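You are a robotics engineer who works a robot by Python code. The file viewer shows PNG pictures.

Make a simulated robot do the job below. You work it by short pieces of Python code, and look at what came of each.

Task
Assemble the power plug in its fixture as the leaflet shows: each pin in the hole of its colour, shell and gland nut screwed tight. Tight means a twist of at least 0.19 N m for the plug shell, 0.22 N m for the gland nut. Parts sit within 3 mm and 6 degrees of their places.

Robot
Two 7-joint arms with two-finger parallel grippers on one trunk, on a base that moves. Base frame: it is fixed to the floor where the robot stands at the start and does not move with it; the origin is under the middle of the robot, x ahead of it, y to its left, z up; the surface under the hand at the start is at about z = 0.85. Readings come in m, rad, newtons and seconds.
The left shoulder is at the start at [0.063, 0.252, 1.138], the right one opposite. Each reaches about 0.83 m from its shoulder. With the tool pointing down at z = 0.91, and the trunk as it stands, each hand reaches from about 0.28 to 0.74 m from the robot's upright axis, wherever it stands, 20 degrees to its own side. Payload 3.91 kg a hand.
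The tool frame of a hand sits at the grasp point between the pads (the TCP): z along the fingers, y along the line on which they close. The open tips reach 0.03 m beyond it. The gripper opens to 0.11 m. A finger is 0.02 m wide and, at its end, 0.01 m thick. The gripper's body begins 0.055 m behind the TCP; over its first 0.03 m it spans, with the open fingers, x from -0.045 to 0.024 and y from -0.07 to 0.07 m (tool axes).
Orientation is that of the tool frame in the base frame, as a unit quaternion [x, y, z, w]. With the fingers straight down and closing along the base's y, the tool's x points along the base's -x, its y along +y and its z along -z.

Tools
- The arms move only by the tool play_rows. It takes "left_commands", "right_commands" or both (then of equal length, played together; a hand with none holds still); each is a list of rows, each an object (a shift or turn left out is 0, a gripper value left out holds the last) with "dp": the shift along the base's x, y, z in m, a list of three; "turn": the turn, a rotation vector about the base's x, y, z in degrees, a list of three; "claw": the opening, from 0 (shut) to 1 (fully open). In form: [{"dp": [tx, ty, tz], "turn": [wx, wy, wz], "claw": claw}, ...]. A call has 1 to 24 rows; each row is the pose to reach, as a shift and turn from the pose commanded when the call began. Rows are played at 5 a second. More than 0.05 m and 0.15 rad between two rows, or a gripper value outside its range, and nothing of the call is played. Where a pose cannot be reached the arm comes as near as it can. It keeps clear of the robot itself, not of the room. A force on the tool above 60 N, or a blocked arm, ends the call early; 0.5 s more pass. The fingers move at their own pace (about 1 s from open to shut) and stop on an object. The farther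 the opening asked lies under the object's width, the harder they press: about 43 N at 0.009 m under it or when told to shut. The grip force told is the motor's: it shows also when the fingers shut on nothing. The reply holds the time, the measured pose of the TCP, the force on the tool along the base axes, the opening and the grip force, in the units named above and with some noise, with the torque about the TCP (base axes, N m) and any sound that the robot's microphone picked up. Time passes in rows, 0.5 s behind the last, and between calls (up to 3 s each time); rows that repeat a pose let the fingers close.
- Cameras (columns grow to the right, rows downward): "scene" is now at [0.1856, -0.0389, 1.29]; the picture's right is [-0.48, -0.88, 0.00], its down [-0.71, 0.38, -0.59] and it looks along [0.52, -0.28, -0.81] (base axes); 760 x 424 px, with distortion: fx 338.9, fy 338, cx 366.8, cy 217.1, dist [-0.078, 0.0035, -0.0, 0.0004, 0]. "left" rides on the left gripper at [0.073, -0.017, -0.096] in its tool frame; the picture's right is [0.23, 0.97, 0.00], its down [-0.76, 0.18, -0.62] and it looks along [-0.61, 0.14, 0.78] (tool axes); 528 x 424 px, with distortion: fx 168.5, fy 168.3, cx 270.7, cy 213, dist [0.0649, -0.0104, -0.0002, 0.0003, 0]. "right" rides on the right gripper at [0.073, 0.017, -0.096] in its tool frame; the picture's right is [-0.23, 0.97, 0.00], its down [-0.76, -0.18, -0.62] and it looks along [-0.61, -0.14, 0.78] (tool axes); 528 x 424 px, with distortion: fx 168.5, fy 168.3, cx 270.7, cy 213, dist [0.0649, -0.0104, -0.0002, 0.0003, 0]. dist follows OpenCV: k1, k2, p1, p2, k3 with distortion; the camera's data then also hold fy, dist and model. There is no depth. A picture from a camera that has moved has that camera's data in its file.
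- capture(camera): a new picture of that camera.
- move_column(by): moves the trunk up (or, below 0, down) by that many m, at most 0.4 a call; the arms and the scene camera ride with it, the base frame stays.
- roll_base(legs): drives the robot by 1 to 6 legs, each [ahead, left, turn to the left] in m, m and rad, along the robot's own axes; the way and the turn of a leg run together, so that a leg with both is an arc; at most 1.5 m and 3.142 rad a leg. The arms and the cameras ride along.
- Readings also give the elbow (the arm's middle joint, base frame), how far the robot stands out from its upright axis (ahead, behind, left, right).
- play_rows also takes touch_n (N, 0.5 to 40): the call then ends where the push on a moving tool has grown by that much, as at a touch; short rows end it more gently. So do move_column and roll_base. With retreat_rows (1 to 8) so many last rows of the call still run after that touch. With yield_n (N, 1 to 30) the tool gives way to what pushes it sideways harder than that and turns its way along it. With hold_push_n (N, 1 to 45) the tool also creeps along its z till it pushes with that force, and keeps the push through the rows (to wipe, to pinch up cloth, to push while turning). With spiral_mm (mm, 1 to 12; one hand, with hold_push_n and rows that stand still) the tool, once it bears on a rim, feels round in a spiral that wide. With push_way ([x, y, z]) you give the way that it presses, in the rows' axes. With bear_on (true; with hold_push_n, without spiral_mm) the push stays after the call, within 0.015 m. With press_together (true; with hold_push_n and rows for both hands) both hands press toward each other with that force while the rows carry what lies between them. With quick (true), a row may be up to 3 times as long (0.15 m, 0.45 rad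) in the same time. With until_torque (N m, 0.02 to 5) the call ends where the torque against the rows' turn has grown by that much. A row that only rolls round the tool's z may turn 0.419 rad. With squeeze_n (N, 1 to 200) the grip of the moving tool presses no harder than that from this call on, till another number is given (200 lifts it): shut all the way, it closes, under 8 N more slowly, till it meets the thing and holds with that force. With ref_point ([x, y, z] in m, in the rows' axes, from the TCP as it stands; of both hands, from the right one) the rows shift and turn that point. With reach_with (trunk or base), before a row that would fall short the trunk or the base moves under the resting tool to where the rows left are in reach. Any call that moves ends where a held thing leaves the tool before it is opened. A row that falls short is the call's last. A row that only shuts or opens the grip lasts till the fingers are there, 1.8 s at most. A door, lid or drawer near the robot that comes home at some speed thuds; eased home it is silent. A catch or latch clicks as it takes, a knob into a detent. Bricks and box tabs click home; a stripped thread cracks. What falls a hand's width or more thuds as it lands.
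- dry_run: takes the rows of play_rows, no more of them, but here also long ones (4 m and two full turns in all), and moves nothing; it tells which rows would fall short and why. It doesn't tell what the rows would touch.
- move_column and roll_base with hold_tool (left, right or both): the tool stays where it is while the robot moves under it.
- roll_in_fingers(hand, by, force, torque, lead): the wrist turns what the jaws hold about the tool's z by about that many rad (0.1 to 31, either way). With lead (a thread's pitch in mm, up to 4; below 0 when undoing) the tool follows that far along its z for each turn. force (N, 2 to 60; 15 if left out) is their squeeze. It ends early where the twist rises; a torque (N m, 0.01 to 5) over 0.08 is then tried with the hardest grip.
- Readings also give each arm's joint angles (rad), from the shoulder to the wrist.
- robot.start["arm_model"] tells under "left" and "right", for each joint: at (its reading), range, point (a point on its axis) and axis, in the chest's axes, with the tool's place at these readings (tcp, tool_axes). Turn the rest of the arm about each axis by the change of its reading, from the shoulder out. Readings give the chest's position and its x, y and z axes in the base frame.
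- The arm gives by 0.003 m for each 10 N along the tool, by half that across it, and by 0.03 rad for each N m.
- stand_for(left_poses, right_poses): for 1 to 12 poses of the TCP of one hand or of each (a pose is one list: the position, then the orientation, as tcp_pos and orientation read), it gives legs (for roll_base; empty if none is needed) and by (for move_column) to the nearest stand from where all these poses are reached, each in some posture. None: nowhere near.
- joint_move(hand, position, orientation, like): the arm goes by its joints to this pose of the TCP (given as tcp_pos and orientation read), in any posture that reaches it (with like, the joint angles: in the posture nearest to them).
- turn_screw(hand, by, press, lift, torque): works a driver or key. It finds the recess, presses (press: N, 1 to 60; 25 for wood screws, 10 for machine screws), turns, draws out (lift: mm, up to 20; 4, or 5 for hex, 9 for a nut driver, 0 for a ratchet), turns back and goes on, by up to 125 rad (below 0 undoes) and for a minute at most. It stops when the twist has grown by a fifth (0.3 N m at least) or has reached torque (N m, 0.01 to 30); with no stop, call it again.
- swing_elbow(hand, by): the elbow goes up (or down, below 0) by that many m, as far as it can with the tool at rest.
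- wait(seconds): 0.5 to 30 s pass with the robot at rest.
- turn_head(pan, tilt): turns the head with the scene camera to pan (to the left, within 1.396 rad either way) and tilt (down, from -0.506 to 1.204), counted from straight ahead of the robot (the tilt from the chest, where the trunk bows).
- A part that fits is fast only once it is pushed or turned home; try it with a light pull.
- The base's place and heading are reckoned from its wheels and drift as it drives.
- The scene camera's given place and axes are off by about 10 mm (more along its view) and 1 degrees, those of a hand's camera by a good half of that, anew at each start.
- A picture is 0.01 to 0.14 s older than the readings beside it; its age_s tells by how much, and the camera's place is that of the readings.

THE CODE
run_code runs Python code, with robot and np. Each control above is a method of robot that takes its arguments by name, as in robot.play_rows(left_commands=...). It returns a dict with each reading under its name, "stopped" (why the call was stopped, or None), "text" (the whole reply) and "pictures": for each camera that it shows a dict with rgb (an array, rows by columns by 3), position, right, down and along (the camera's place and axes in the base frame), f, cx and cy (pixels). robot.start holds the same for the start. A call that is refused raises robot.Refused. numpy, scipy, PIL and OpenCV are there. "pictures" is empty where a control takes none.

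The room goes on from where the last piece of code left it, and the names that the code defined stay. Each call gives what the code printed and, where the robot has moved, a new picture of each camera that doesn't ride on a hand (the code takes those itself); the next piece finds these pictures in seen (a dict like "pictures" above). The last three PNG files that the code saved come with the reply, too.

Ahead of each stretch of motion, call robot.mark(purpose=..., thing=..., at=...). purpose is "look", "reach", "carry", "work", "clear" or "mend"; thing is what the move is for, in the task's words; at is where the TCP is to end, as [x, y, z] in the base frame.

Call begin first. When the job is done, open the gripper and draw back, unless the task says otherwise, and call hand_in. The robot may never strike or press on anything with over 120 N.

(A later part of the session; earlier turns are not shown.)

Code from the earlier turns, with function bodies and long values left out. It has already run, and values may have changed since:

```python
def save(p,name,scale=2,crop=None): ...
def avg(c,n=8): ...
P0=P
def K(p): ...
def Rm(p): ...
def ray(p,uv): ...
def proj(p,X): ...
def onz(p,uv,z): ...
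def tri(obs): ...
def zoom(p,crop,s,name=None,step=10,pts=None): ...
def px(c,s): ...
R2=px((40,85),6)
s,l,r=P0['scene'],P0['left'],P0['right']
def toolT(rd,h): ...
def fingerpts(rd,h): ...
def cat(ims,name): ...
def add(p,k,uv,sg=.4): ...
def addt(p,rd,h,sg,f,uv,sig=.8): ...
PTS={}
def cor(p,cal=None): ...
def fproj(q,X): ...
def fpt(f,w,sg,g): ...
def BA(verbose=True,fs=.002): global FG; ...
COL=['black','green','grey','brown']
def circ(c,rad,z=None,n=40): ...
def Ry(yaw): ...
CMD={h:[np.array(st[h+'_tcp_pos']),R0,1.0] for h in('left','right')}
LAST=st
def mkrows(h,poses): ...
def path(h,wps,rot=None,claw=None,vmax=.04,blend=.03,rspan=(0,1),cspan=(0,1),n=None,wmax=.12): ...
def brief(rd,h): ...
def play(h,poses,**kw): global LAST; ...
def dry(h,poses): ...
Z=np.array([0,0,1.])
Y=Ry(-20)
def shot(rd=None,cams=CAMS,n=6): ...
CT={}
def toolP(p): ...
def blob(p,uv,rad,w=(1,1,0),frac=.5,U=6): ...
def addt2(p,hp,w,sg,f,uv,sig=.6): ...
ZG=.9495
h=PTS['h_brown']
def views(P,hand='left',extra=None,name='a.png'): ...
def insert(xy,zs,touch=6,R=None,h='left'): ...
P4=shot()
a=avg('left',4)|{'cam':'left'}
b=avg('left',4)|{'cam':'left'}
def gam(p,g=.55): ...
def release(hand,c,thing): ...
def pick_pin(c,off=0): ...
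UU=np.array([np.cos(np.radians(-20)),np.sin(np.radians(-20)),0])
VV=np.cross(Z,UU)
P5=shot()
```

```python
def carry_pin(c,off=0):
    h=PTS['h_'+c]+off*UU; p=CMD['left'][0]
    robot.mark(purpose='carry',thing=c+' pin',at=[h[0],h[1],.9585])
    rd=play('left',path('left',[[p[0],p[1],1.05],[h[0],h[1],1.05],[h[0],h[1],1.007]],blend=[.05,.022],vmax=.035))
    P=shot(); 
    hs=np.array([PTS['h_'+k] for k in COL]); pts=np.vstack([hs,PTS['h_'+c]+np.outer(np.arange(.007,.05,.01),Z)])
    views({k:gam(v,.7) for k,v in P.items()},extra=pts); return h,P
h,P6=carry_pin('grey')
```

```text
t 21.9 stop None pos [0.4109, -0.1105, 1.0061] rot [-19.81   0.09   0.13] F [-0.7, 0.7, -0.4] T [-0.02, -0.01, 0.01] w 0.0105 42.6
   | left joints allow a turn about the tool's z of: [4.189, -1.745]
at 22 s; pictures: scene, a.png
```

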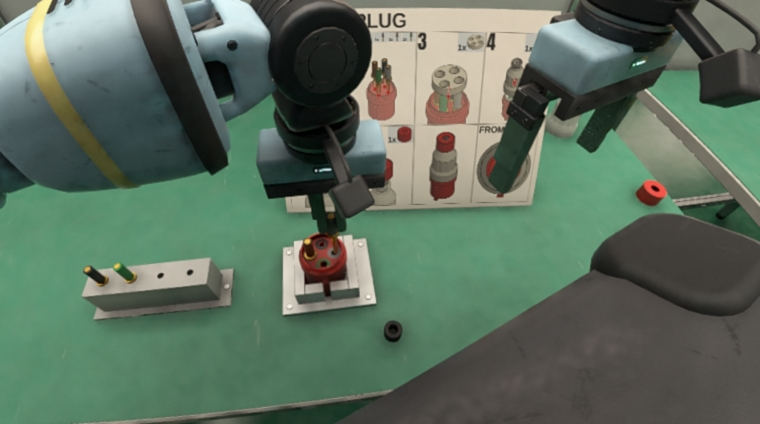

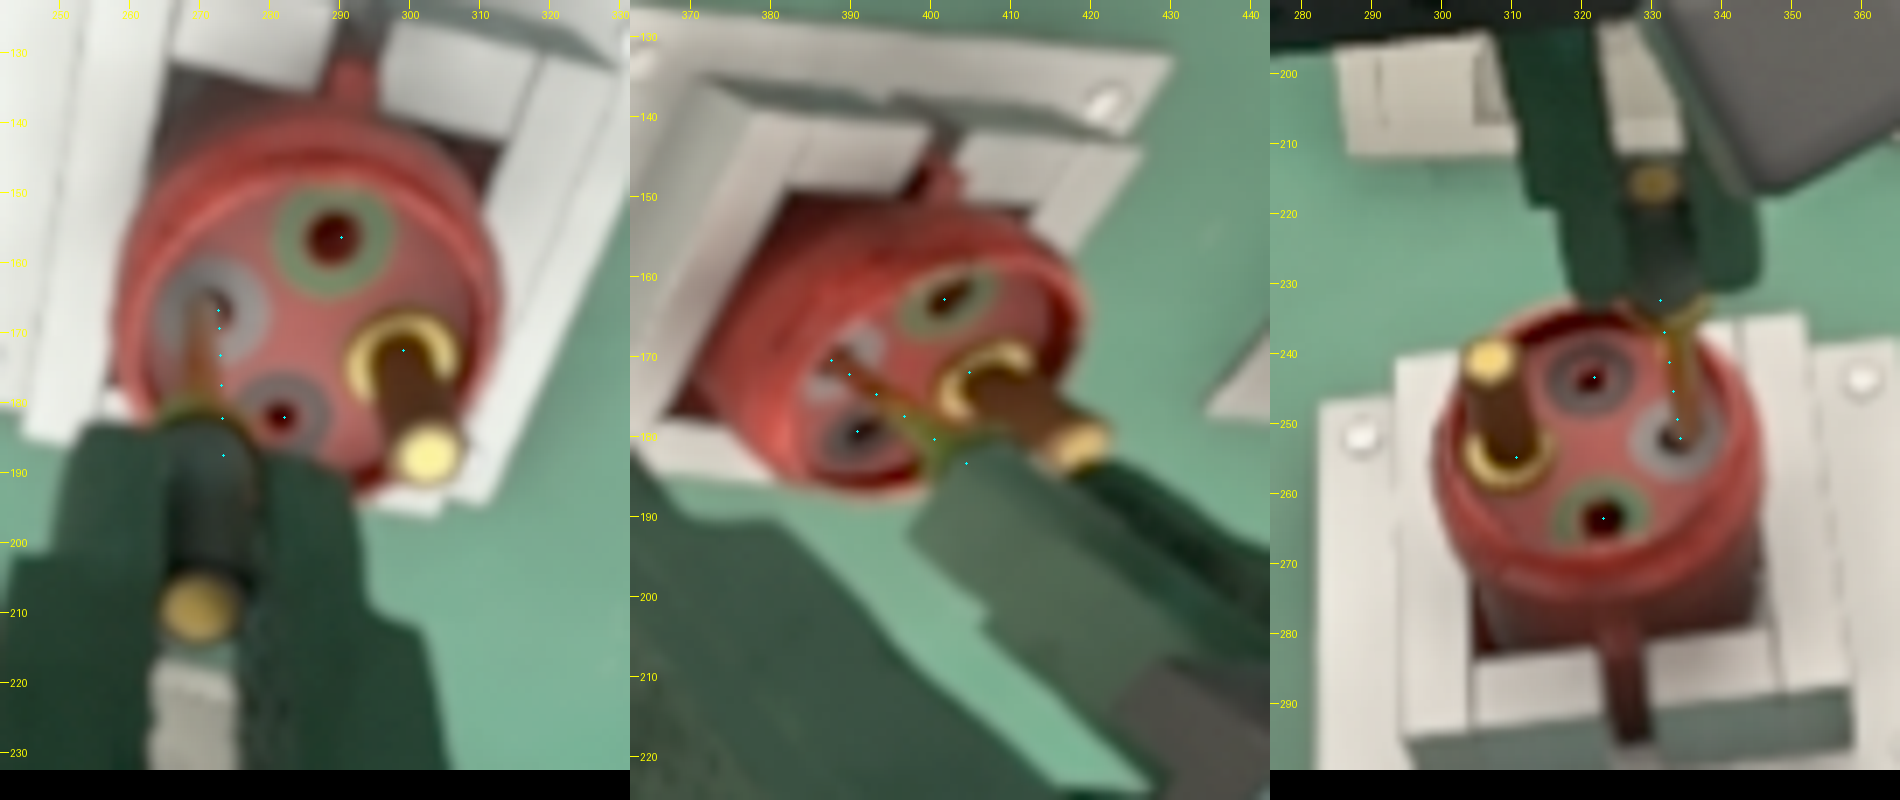

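```python
print(LAST['text'])
print(toolP(P6['left'])[0],CMD['left'][0])
P7=shot(); print(toolP(P7['left'])[0])
for P in (P6,P7):
    print(blob(P['left'],(289,156.5),7,(0,-1,0)),blob(P['left'],(281.5,182),5,(0,-1,0)),P['left']['age_s'])
dry('left',[(np.r_[h[:2],z],Y,None) for z in (1.004,.98,.956)])
```

```text
clock: 21.9
left_tcp_pos: [0.4109, -0.1105, 1.0061]
left_orientation: [0.172, 0.985, 0.001, -0.001]
left_ft_force: [-0.7, 0.7, -0.4]
left_wrist_torque: [-0.02, -0.01, 0.01]
left_gripper_width: 0.0105
left_finger_force: 42.6
left_joint angles: [2.196, -0.073, -1.569, 1.518, 1.733, -1.571, 1.244]
left_elbow: [0.3886, 0.1983, 1.1941]
right_tcp_pos: [0.3127, -0.2989, 1.1085]
right_orientation: [0.001, 1.0, 0.0, 0.0]
right_ft_force: [-0.4, 0.5, -0.3]
right_wrist_torque: [0.0, -0.03, -0.02]
right_gripper_width: 0.11
right_finger_force: 0.0
right_joint angles: [0.438, 2.196, 0.414, 2.363, 2.262, -1.363, 0.862]
right_elbow: [0.0963, -0.5135, 1.3439]
left joints allow a turn about the tool's z of: [4.189, -1.745]
trunk travel left (down, up): [-0.402, 0.113]
robot x, y, heading: [0.0029, -0.0045, 0.001]
stands out: [0.471, 0.29, 0.311, 0.594]
chest position: [0.0468, 0.0001, 1.148]
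chest axes: [[0.894, 0.0, -0.4481], [0.0, 1.0, 0.0001], [0.4481, -0.0001, 0.894]]
head pan, tilt: [-0.496, 0.942]
[ 0.41085593 -0.11162635  1.00643076] [ 0.41301443 -0.10848841  1.007     ]
[ 0.41085593 -0.11162635  1.00643076]
(array([289.11956069, 156.48079325]), np.float64(3.7624391016860064)) (array([281.60472155, 182.1854318 ]), np.float64(1.9109478668531776)) 0.046
(array([289.12162723, 156.48298049]), np.float64(3.768309660883805)) (array([281.5954902 , 182.17352941]), np.float64(1.9385110382005326)) 0.046
every row is in reach
at 22 s; pictures: scene
```

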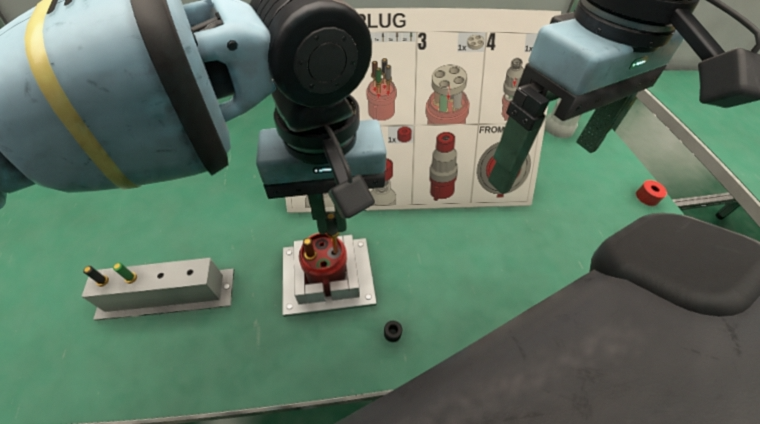

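```python
def look_pin(c,z0=.003):
    P=shot(); hs=np.array([PTS['h_'+k] for k in COL]); pts=np.vstack([hs,PTS['h_'+c]+np.outer(np.arange(z0,.05,.01),Z)])
    views({k:gam(v,.7) for k,v in P.items()},extra=pts); print(toolP(P['left'])[0],CMD['left'][0],LAST['chest position']); return P
rd=play('left',[(np.r_[h[:2],z],Y,None) for z in (1.005,1.003)])
P7=look_pin('grey')
```

```text
t 22.6 stop None pos [0.4122, -0.1092, 1.0024] rot [-19.81   0.09   0.13] F [0.0, -0.5, -0.1] T [0.02, -0.05, -0.01] w 0.0105 43.3
   | left joints allow a turn about the tool's z of: [4.189, -1.745]
[ 0.41236996 -0.10933835  1.0026335 ] [ 0.41301443 -0.10848841  1.003     ] [0.0469, 0.0002, 1.148]
at 23 s; pictures: scene, a.png
```

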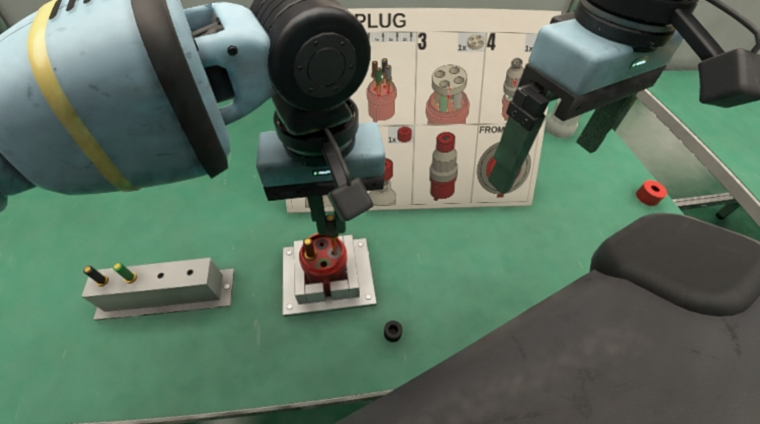

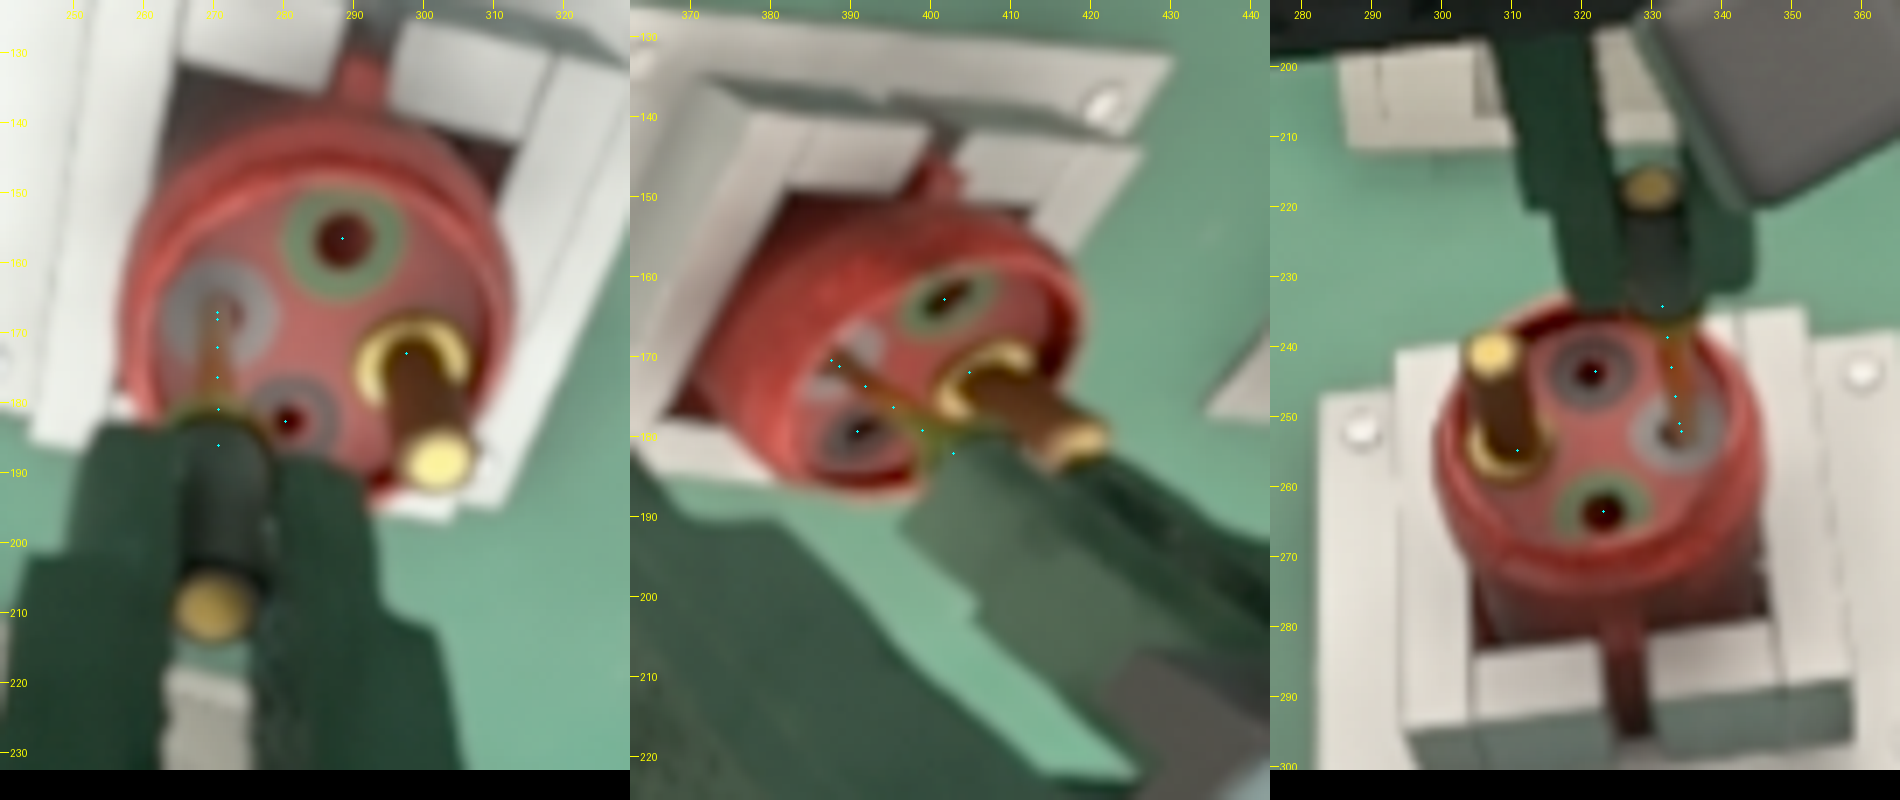

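```python
h=PTS['h_grey']+.0003*VV
rd=insert(h,[1.0015,1.0,.998,.996,.992,.987,.982,.977,.972,.967,.963,.960,.957,.954],touch=12)
if not rd['stopped']:
    robot.mark(purpose='work',thing='grey pin',at=[h[0],h[1],.958])
    a=avg('left',4)|{'cam':'left'}
    rd=play('left',[(np.r_[h[:2],z],Y,None) for z in (.958,.9602,.9602)])
    b=avg('left',4)|{'cam':'left'}
    for p in (a,b):
        u=fproj(cor(p),PTS['h_green']); print(blob(p,u,8,(0,-1,0)))
    cat([zoom(gam(p),(240,130,330,230),8) for p in (a,b)],'a.png')
```

```text
t 25.6 stop None pos [0.4129, -0.1074, 0.9582] rot [-19.81   0.    -0.  ] F [-0.3, -2.0, 10.9] T [-0.04, 0.06, 0.0] w 0.0105 43.0
   | left joints allow a turn about the tool's z of: [4.189, -1.745]
t 26.4 stop None pos [0.4127, -0.1084, 0.959] rot [-19.81   0.09   0.13] F [0.5, -0.7, -0.3] T [-0.01, -0.01, 0.02] w 0.0105 43.3
   | left joints allow a turn about the tool's z of: [4.189, -1.745]
(array([292.13548753, 174.37163013]), np.float64(4.8369180925986965))
(array([291.9046776 , 173.51015654]), np.float64(4.8706188992750485))
at 26 s; pictures: scene, a.png
```

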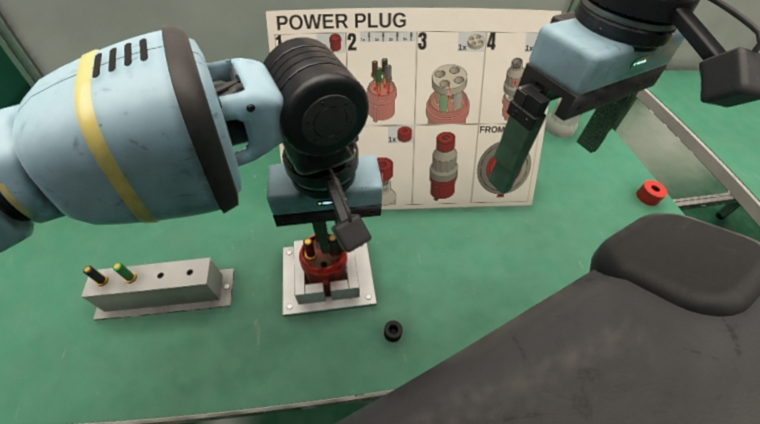

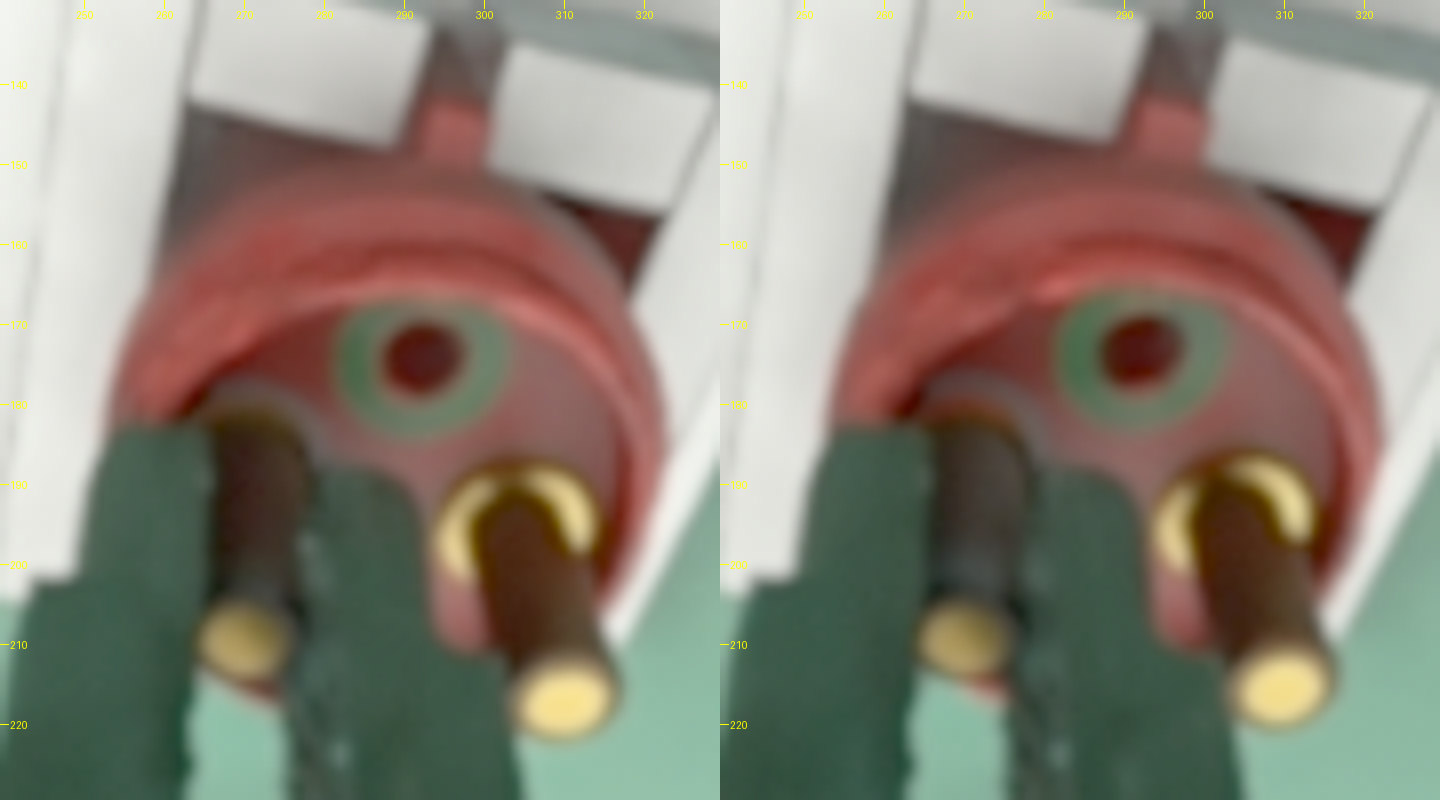

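```python
robot.mark(purpose='carry',thing='grey pin',at=[h[0],h[1],.958])
rd=play('left',[(np.r_[PTS['h_grey'][:2],.958],Y,None)])
release('left',.19,'grey pin')
g=pick_pin('black',.003)
P8=shot(cams=['left'])
zoom(gam(P8['left']),(220,150,340,250),6,'b.png')
if .009<LAST['left_gripper_width']<.012: h,P9=carry_pin('black',.003); print(h,toolP(P9['left'])[0])
```

```text
t 26.9 stop None pos [0.4131, -0.1077, 0.9591] rot [-19.81   0.09   0.13] F [-0.1, 0.1, 0.3] T [-0.03, 0.04, 0.0] w 0.0105 42.7
   | left joints allow a turn about the tool's z of: [4.189, -1.745]
t 27.9 stop None pos [0.4132, -0.1084, 0.9572] rot [-19.81   0.09   0.13] F [-1.0, -0.7, 0.4] T [-0.01, -0.01, 0.0] w 0.0214 0.3
   | left_mean force: [-0.09, 0.13, 1.16]
   | right_mean force: [0.08, -0.05, -0.23]
   | left joints allow a turn about the tool's z of: [4.189, -1.745]
t 32.3 stop None pos [0.5241, 0.1891, 0.9499] rot [-19.81   0.09   0.13] F [0.6, -0.1, -0.4] T [0.0, 0.0, -0.02] w 0.0104 43.0
   | left joints allow a turn about the tool's z of: [3.665, -2.269]
t 36.1 stop None pos [0.4365, -0.1007, 1.0055] rot [-19.81   0.11   0.02] F [-0.3, -0.9, 0.3] T [0.02, -0.04, 0.03] w 0.0104 43.4
   | left joints allow a turn about the tool's z of: [4.189, -1.92]
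[ 0.43615964 -0.10043303  0.91330679] [ 0.43685836 -0.10065108  1.00634892]
at 36 s; pictures: scene, b.png, a.png
```

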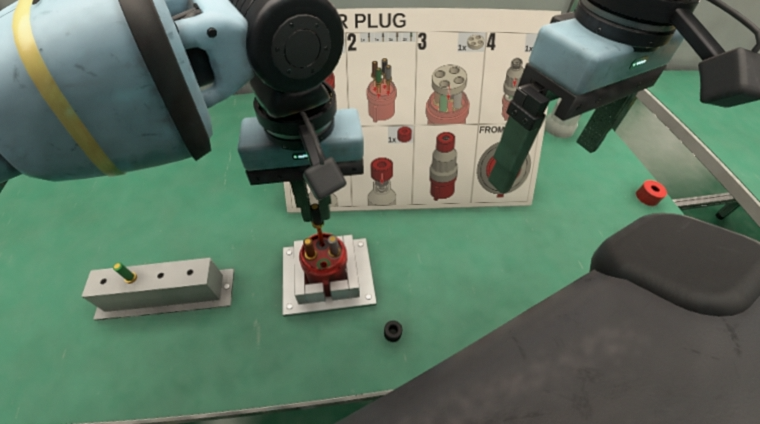

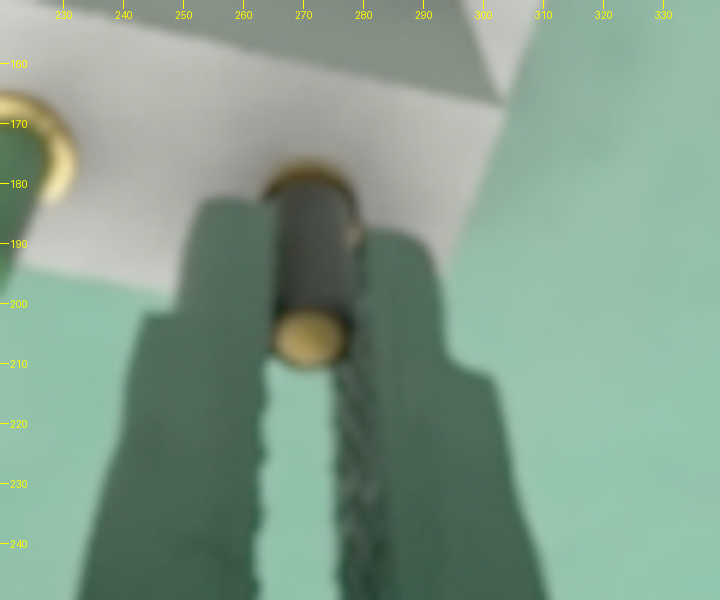

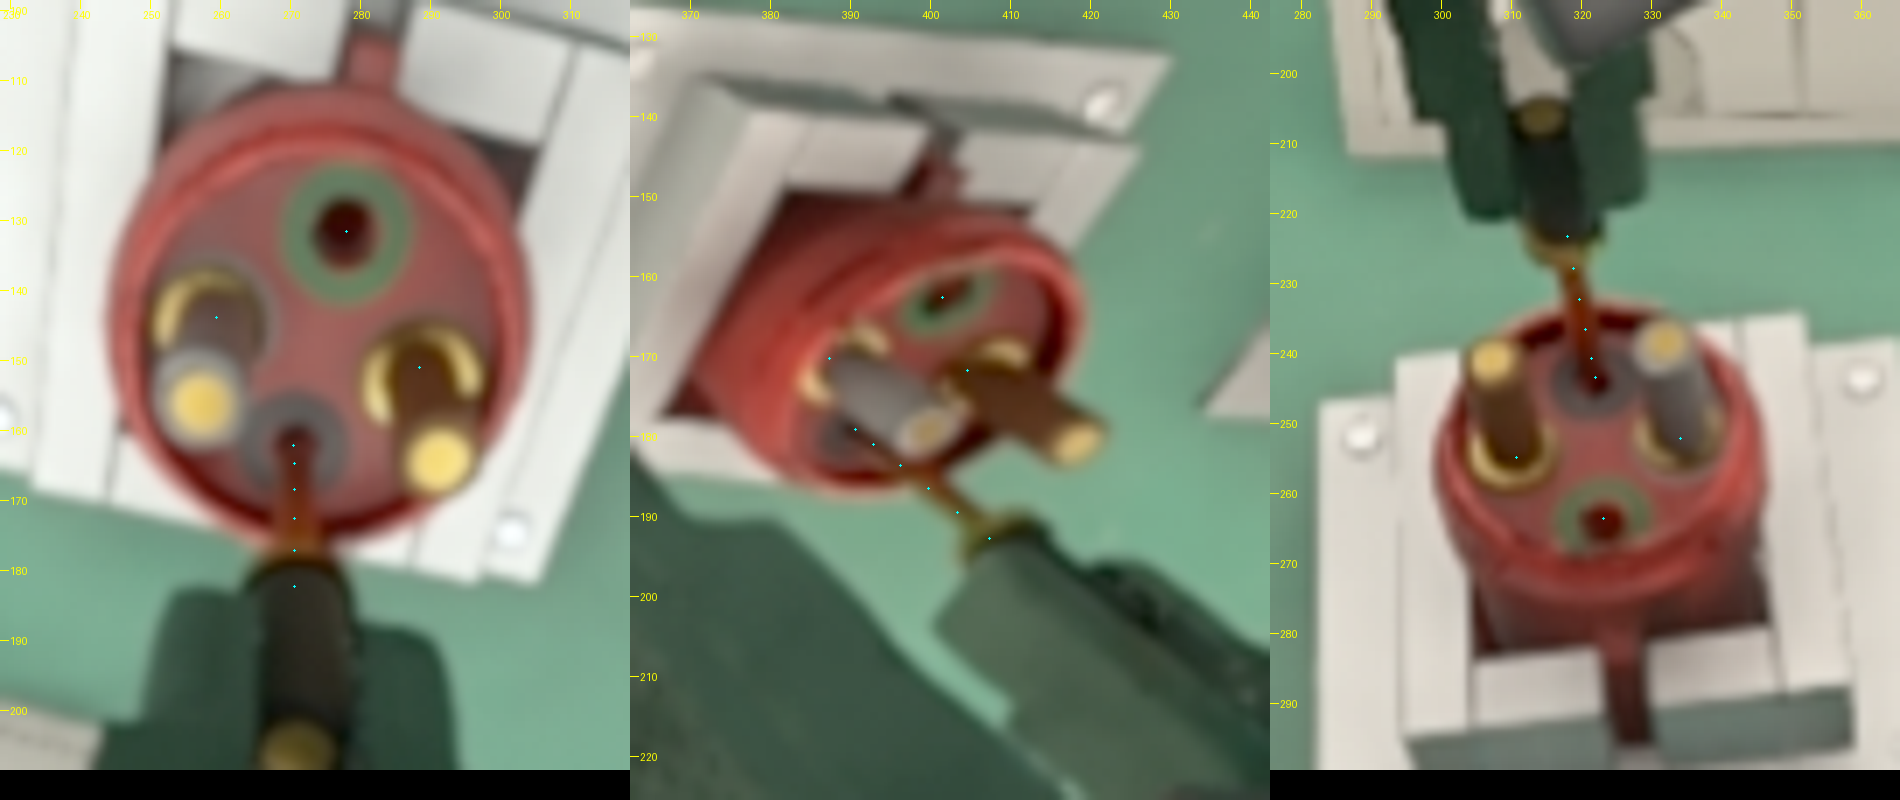

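```python
h=PTS['h_black']+.0035*UU
ZI=[1.004,1.002,1.0,.998,.996,.992,.987,.982,.977,.972,.967,.963,.959,.9555]
rd=insert(h,ZI,touch=11)
if not rd['stopped'] and rd['left_tcp_pos'][2]<.961:
    release('left',.2,'black pin')
    g=pick_pin('green',-.003)
    P8=shot(cams=['left'])
    zoom(gam(P8['left']),(220,150,340,250),6,'b.png')
    if .009<LAST['left_gripper_width']<.0125: h,P9=carry_pin('green',-.0028); print(h,toolP(P9['left'])[0])
else: look_pin('black')
```

```text
t 39.2 stop None pos [0.4364, -0.1003, 0.9584] rot [-19.81   0.    -0.  ] F [0.7, 0.9, 7.3] T [0.07, 0.01, -0.02] w 0.0104 42.5
   | left joints allow a turn about the tool's z of: [4.189, -1.92]
t 40.2 stop None pos [0.4364, -0.1004, 0.9582] rot [-19.81   0.09   0.13] F [0.8, 0.2, -0.9] T [-0.04, -0.03, 0.0] w 0.0223 0.1
   | left_mean force: [0.04, 0.05, 0.15]
   | right_mean force: [0.46, -0.17, 0.09]
   | left joints allow a turn about the tool's z of: [4.189, -1.745]
t 44.2 stop None pos [0.5051, 0.1515, 0.9488] rot [-19.81   0.09   0.13] F [0.6, 0.2, 0.2] T [0.01, 0.0, -0.02] w 0.0104 43.5
   | left joints allow a turn about the tool's z of: [3.665, -2.094]
t 47.5 stop None pos [0.4003, -0.087, 1.0077] rot [-19.81   0.    -0.  ] F [-1.1, 0.0, 0.5] T [0.03, 0.0, 0.03] w 0.0104 42.7
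   | left joints allow a turn about the tool's z of: [4.189, -1.745]
[ 0.40131415 -0.08741241  0.91325291] [ 0.4015924  -0.086432    1.00701817]
at 48 s; pictures: scene, b.png, a.png
```

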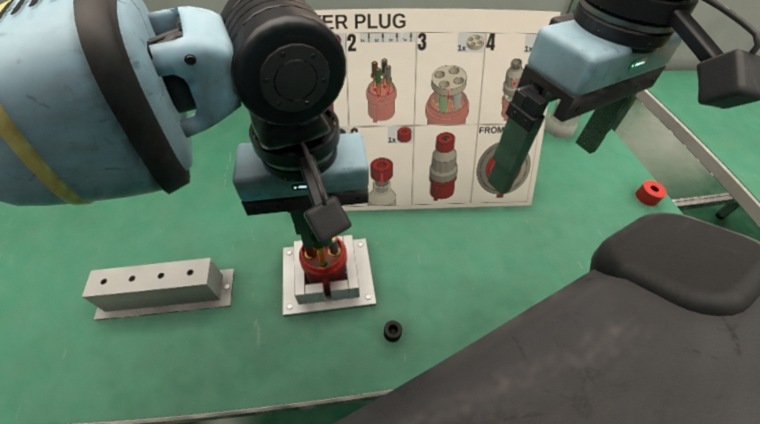

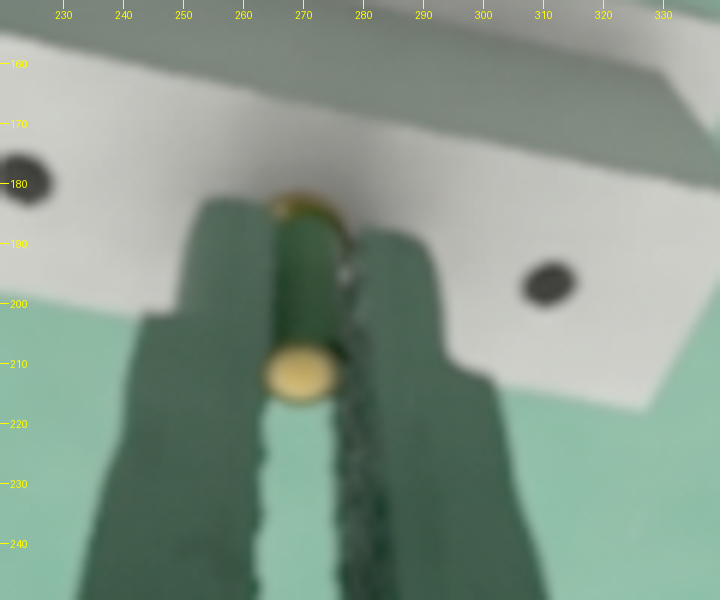

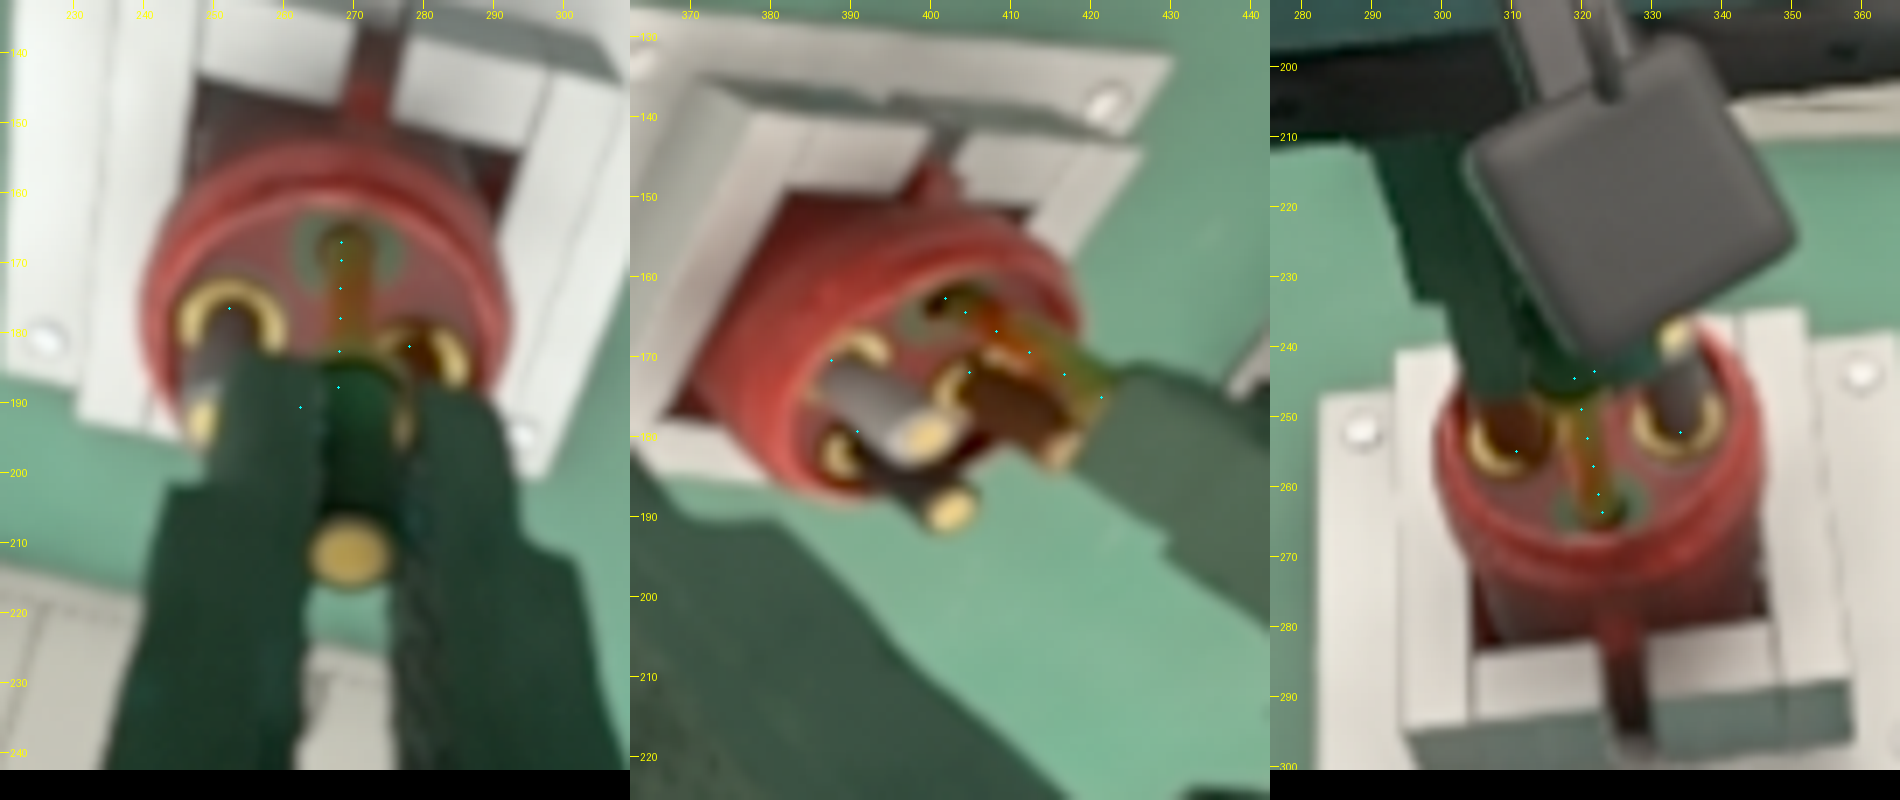

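```python
h=PTS['h_green']-.0019*UU
rd=insert(h,[1.0062,1.005,1.0035,1.002,1.0,.998,.995,.991,.987,.982,.977,.972,.967,.963,.959,.9555],touch=11)
P10=look_pin('green')
```

```text
t 51.1 stop None pos [0.4021, -0.0877, 0.9589] rot [-19.81  -0.09  -0.13] F [1.4, 0.4, 6.1] T [0.03, -0.02, -0.02] w 0.0104 43.5
   | left joints allow a turn about the tool's z of: [4.189, -1.745]
[ 0.4009754  -0.08821407  0.95899881] [ 0.40215987 -0.08772023  0.9555    ] [0.045, 0.0002, 1.1474]
at 51 s; pictures: scene, a.png
```

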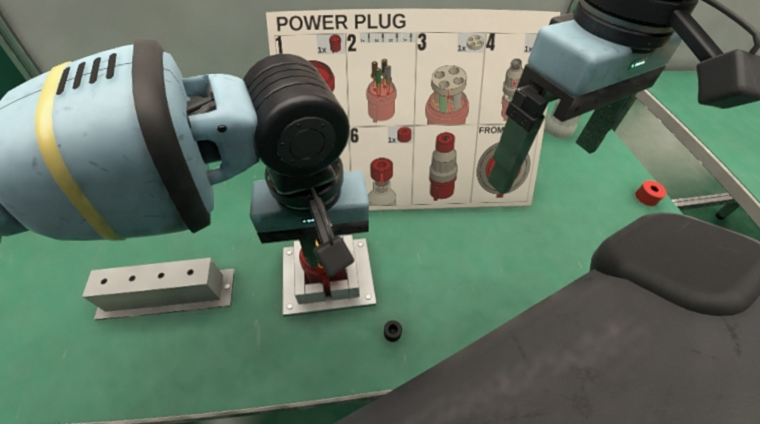

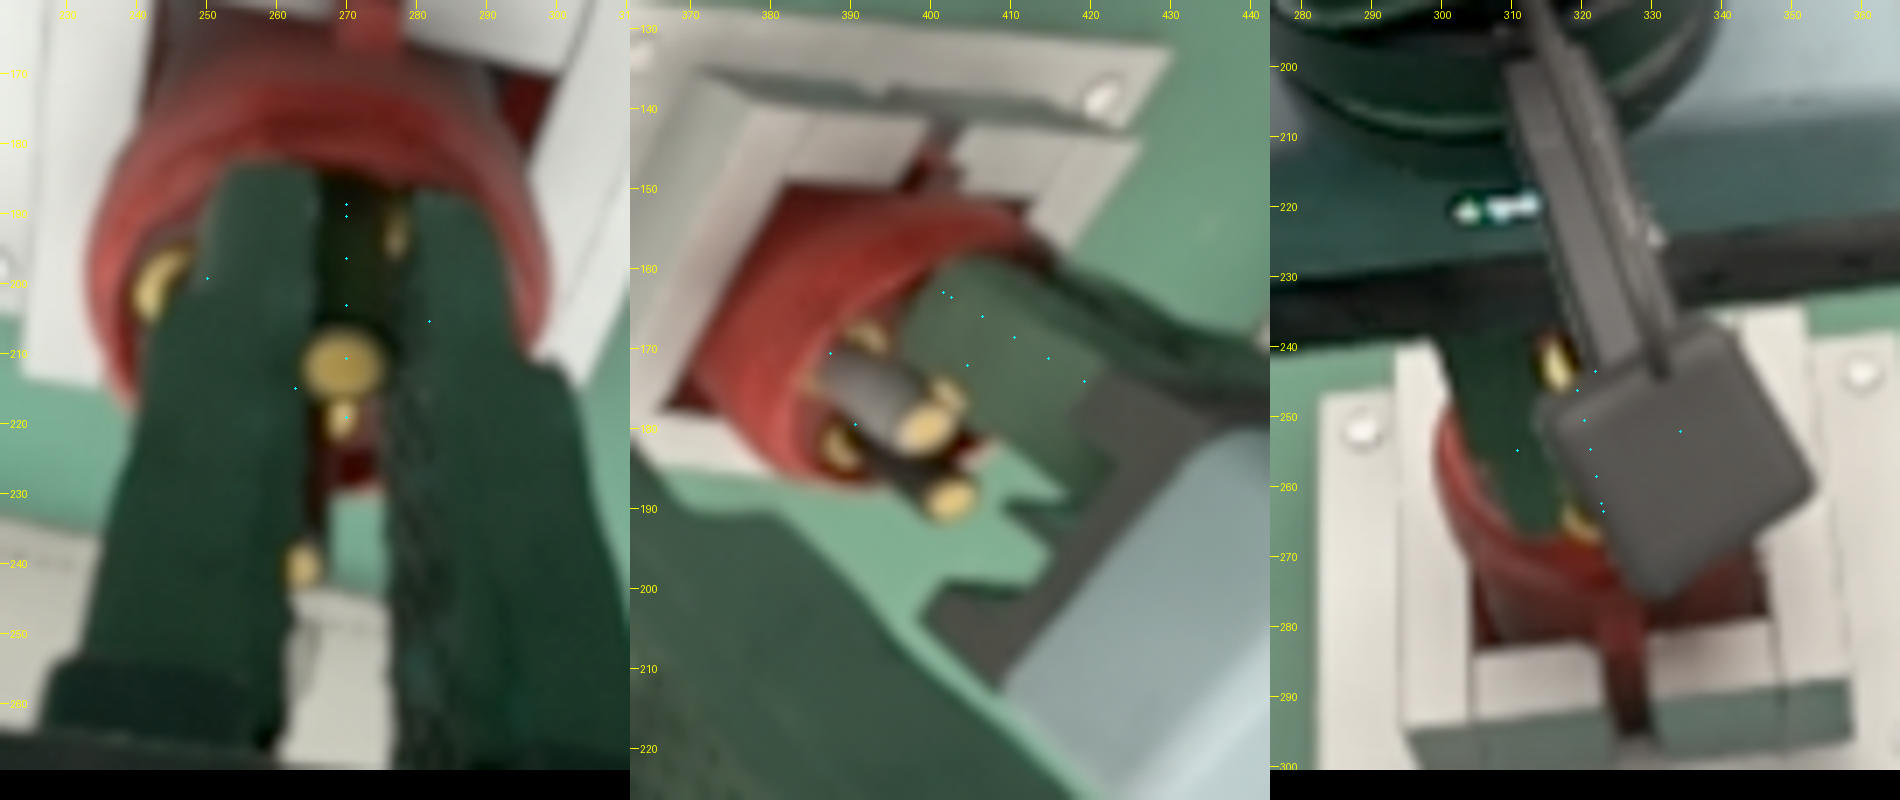

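```python
def vcam(hand,t,rot):
    ct,cR=CT[hand]; R=rot.as_matrix(); p=dict(P0[hand]); p['position']=np.array(t)+R@ct; p['right'],p['down'],p['along']=(R@cR).T; return cor(p)
CEN=np.mean([PTS['h_'+c] for c in COL],0); print(CEN)
for t in ([.49,.11,1.10],[.47,.12,1.08],[.45,.13,1.08]):
  for yaw in (-20,-35,-50,-65):
    print(t,yaw,fproj(vcam('left',t,Ry(yaw)),CEN+np.outer([0,.035,.1,.13],Z)).round().tolist())
rc=cor(r); zt=.849
dh=np.array([onz(rc,R2(*u),zt+.01) for u in [(306,142),(408,200),(399,269),(302,215)]]); DC=dh.mean(0)
print(DC,[(np.linalg.norm(d-DC).round(4),np.degrees(np.arctan2(*(d-DC)[1::-1])).round(1)) for d in dh])
print([np.degrees(np.arctan2(*(PTS['h_'+c]-CEN)[1::-1])).round(1) for c in COL])
for y0,y1 in ((-5,-20),(-50,25),(-50,-65),(40,25),(-5,70)):
    print(y0,y1)
    dry('right',[([DC[0],DC[1],1.0],Ry(y0),None),([DC[0],DC[1],.88],Ry(y0),None),([DC[0],DC[1],1.0],Ry(y0),None),([.33,-.3,1.02],Ry((y0+y1)/2),None)])
```

```text
[ 0.41851549 -0.09382879  0.91329161]
[0.49, 0.11, 1.1] -20 [[109.0, 101.0], [86.0, 104.0], [20.0, 112.0], [-27.0, 119.0]]
[0.49, 0.11, 1.1] -35 [[129.0, 146.0], [112.0, 154.0], [66.0, 174.0], [34.0, 188.0]]
[0.49, 0.11, 1.1] -50 [[152.0, 179.0], [140.0, 189.0], [108.0, 215.0], [87.0, 232.0]]
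[0.49, 0.11, 1.1] -65 [[177.0, 204.0], [168.0, 215.0], [147.0, 242.0], [133.0, 259.0]]
[0.47, 0.12, 1.08] -20 [[101.0, 122.0], [77.0, 128.0], [7.0, 145.0], [-44.0, 158.0]]
[0.47, 0.12, 1.08] -35 [[127.0, 165.0], [109.0, 175.0], [62.0, 202.0], [29.0, 221.0]]
[0.47, 0.12, 1.08] -50 [[154.0, 196.0], [142.0, 208.0], [110.0, 239.0], [89.0, 259.0]]
[0.47, 0.12, 1.08] -65 [[181.0, 218.0], [173.0, 231.0], [152.0, 262.0], [138.0, 282.0]]
[0.45, 0.13, 1.08] -20 [[106.0, 139.0], [83.0, 147.0], [20.0, 169.0], [-24.0, 185.0]]
[0.45, 0.13, 1.08] -35 [[133.0, 179.0], [118.0, 190.0], [76.0, 219.0], [47.0, 238.0]]
[0.45, 0.13, 1.08] -50 [[162.0, 207.0], [151.0, 219.0], [123.0, 250.0], [105.0, 270.0]]
[0.45, 0.13, 1.08] -65 [[189.0, 226.0], [182.0, 238.0], [164.0, 270.0], [152.0, 289.0]]
[ 0.23060621 -0.57692256  0.859     ] [(np.float64(0.0155), np.float64(175.6)), (np.float64(0.0155), np.float64(85.3)), (np.float64(0.0156), np.float64(-5.4)), (np.float64(0.0153), np.float64(-94.9))]
[np.float64(-20.6), np.float64(159.5), np.float64(-110.6), np.float64(70.5)]
-5 -20
every row is in reach
-50 25
every row is in reach
-50 -65
every row is in reach
40 25
every row is in reach
-5 70
every row is in reach
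at 51 s; pictures: scene
```

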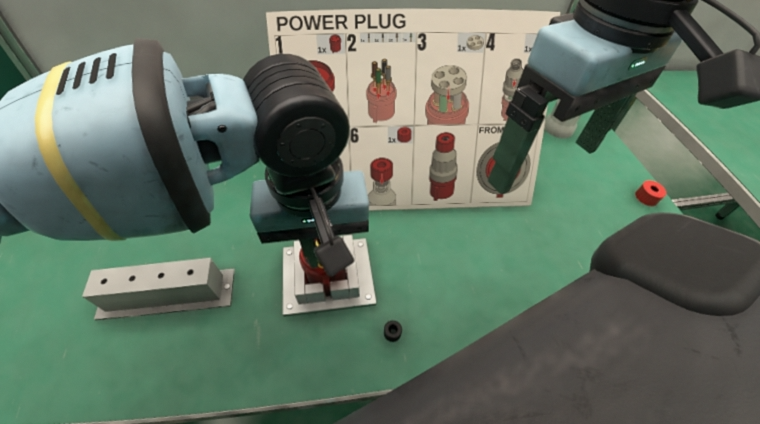

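```python
release('left',.2,'green pin')
PARK=np.array([.49,.11,1.10]); p=CMD['left'][0]
robot.mark(purpose='clear',thing='green pin',at=PARK.tolist())
rd=play('left',path('left',[[p[0],p[1],1.04],PARK],Ry(-42),blend=.05,rspan=(.2,1)))
P11=shot(); 
pts=np.array([PTS['h_'+c]+.0345*Z for c in COL])
views(P11,extra=pts)
for y0,y1 in ((-5,-20),(15,0),(40,25)):
    print(y0,y1)
    dry('right',[([DC[0],DC[1],1.0],Ry(y0),None),([DC[0],DC[1],.88],Ry(y0),None),([DC[0],DC[1],1.0],Ry(y0),None),([.3,-.3,1.02],Ry((y0+y1)/2),None),(np.r_[CEN[:2],1.01],Ry(y1),None),(np.r_[CEN[:2],.95],Ry(y1),None),(np.r_[CEN[:2],1.1],Ry(y1),None),([.3,-.136,1.05],Ry(y1),None),([.3,-.136,.88],Ry(y1),None)])
```

```text
t 52.0 stop None pos [0.4021, -0.0878, 0.9589] rot [-19.81   0.    -0.  ] F [-0.4, -0.7, 0.1] T [0.03, 0.04, 0.0] w 0.0221 0.0
   | left_mean force: [0.09, -0.22, -0.06]
   | right_mean force: [-0.16, -0.16, -0.01]
   | left joints allow a turn about the tool's z of: [4.189, -1.745]
t 54.5 stop None pos [0.4887, 0.1098, 1.0978] rot [-41.84  -0.17  -0.19] F [-1.0, 0.2, 0.6] T [-0.01, 0.03, -0.01] w 0.0221 0.0
   | left joints allow a turn about the tool's z of: [3.491, -2.618]
-5 -20
right hand would fall short: row 4 (row 4: joint 4 at its end (1 is at the shoulder); short by 0.037 m and 0.017 rad; another posture of the arm reaches the last pose; with reach_with the robot looks for a place from which the rows are in reach)
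15 0
right hand would fall short: row 4 (row 4: joint 4 at its end (1 is at the shoulder); short by 0.037 m and 0.017 rad; another posture of the arm reaches the last pose; with reach_with the robot looks for a place from which the rows are in reach)
40 25
right hand would fall short: row 4 (row 4: joint 4 at its end (1 is at the shoulder); short by 0.037 m and 0.017 rad; another posture of the arm reaches the last pose; with reach_with the robot looks for a place from which the rows are in reach)
at 54 s; pictures: scene, a.png
```

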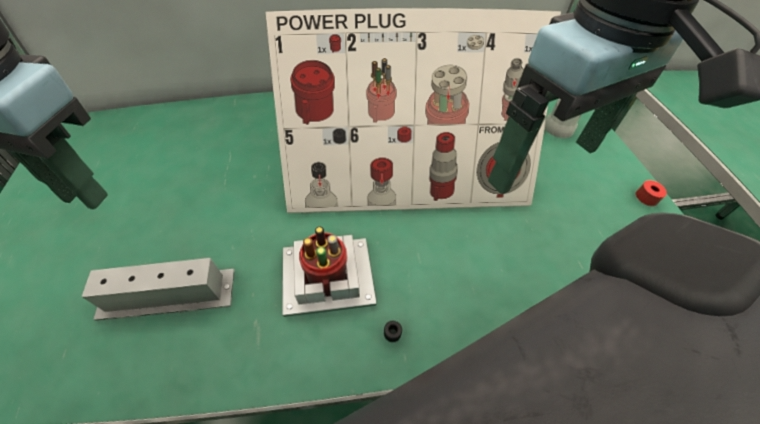

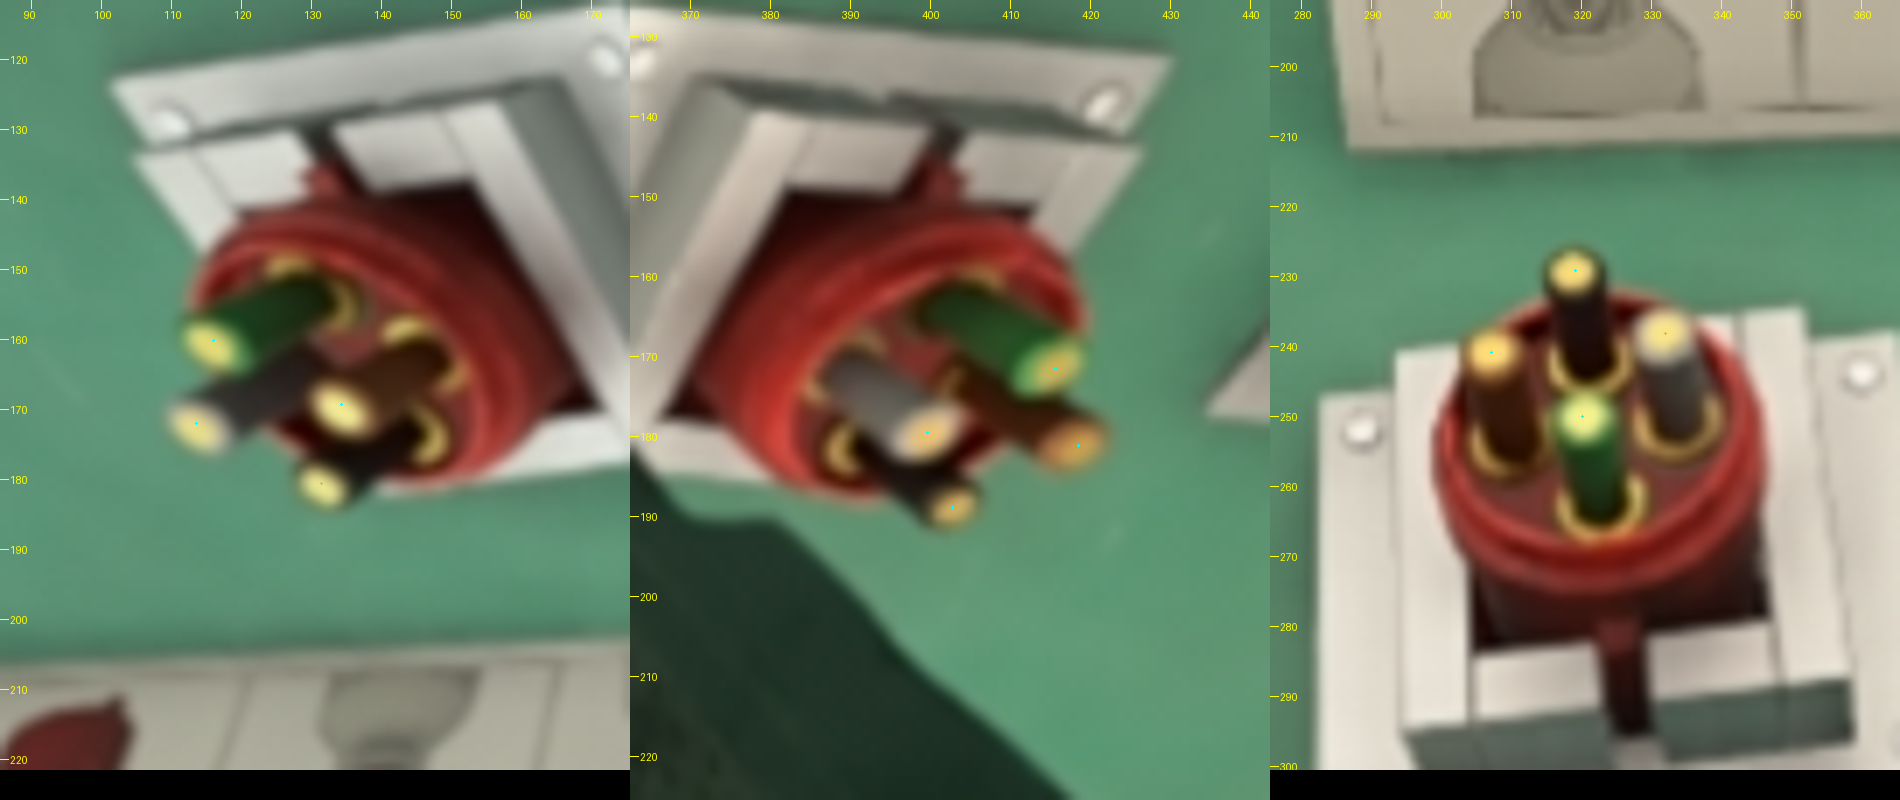

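```python
tg=np.r_[DC[:2],.915]
ps=path('right',[[.30,-.46,1.07],[DC[0],DC[1],.99],tg],Ry(0),.68,blend=[.1,.05])
o=dry('right',ps)
if o['text'].startswith('every'):
    robot.mark(purpose='reach',thing='pin retainer disc',at=[DC[0],DC[1],.883])
    rd=play('right',ps); P12=shot(); rd12=rd
    print(toolP(P12['right'])[0],tg)
    zoom(P12['right'],(0,0,528,300),3,'a.png',step=20,pts=fproj(cor(P12['right']),np.vstack([dh,PTS['nut'],PTS['leafBR']])))
    zoom(P12['right'],(200,120,350,230),9,'b.png')
    zoom(P12['scene'],(460,20,700,240),5,'c.png')
```

```text
every row is in reach
t 57.8 stop None pos [0.2311, -0.5752, 0.9145] rot [ 0.11 -0.34  0.  ] F [0.3, 0.0, 0.2] T [-0.02, 0.05, 0.0] w 0.0751 0.0
   | right joints allow a turn about the tool's z of: [2.967, -2.967]
[ 0.22891918 -0.57709838  0.91456651] [ 0.23060621 -0.57692256  0.915     ]
at 58 s; pictures: scene, a.png, b.png, c.png
```

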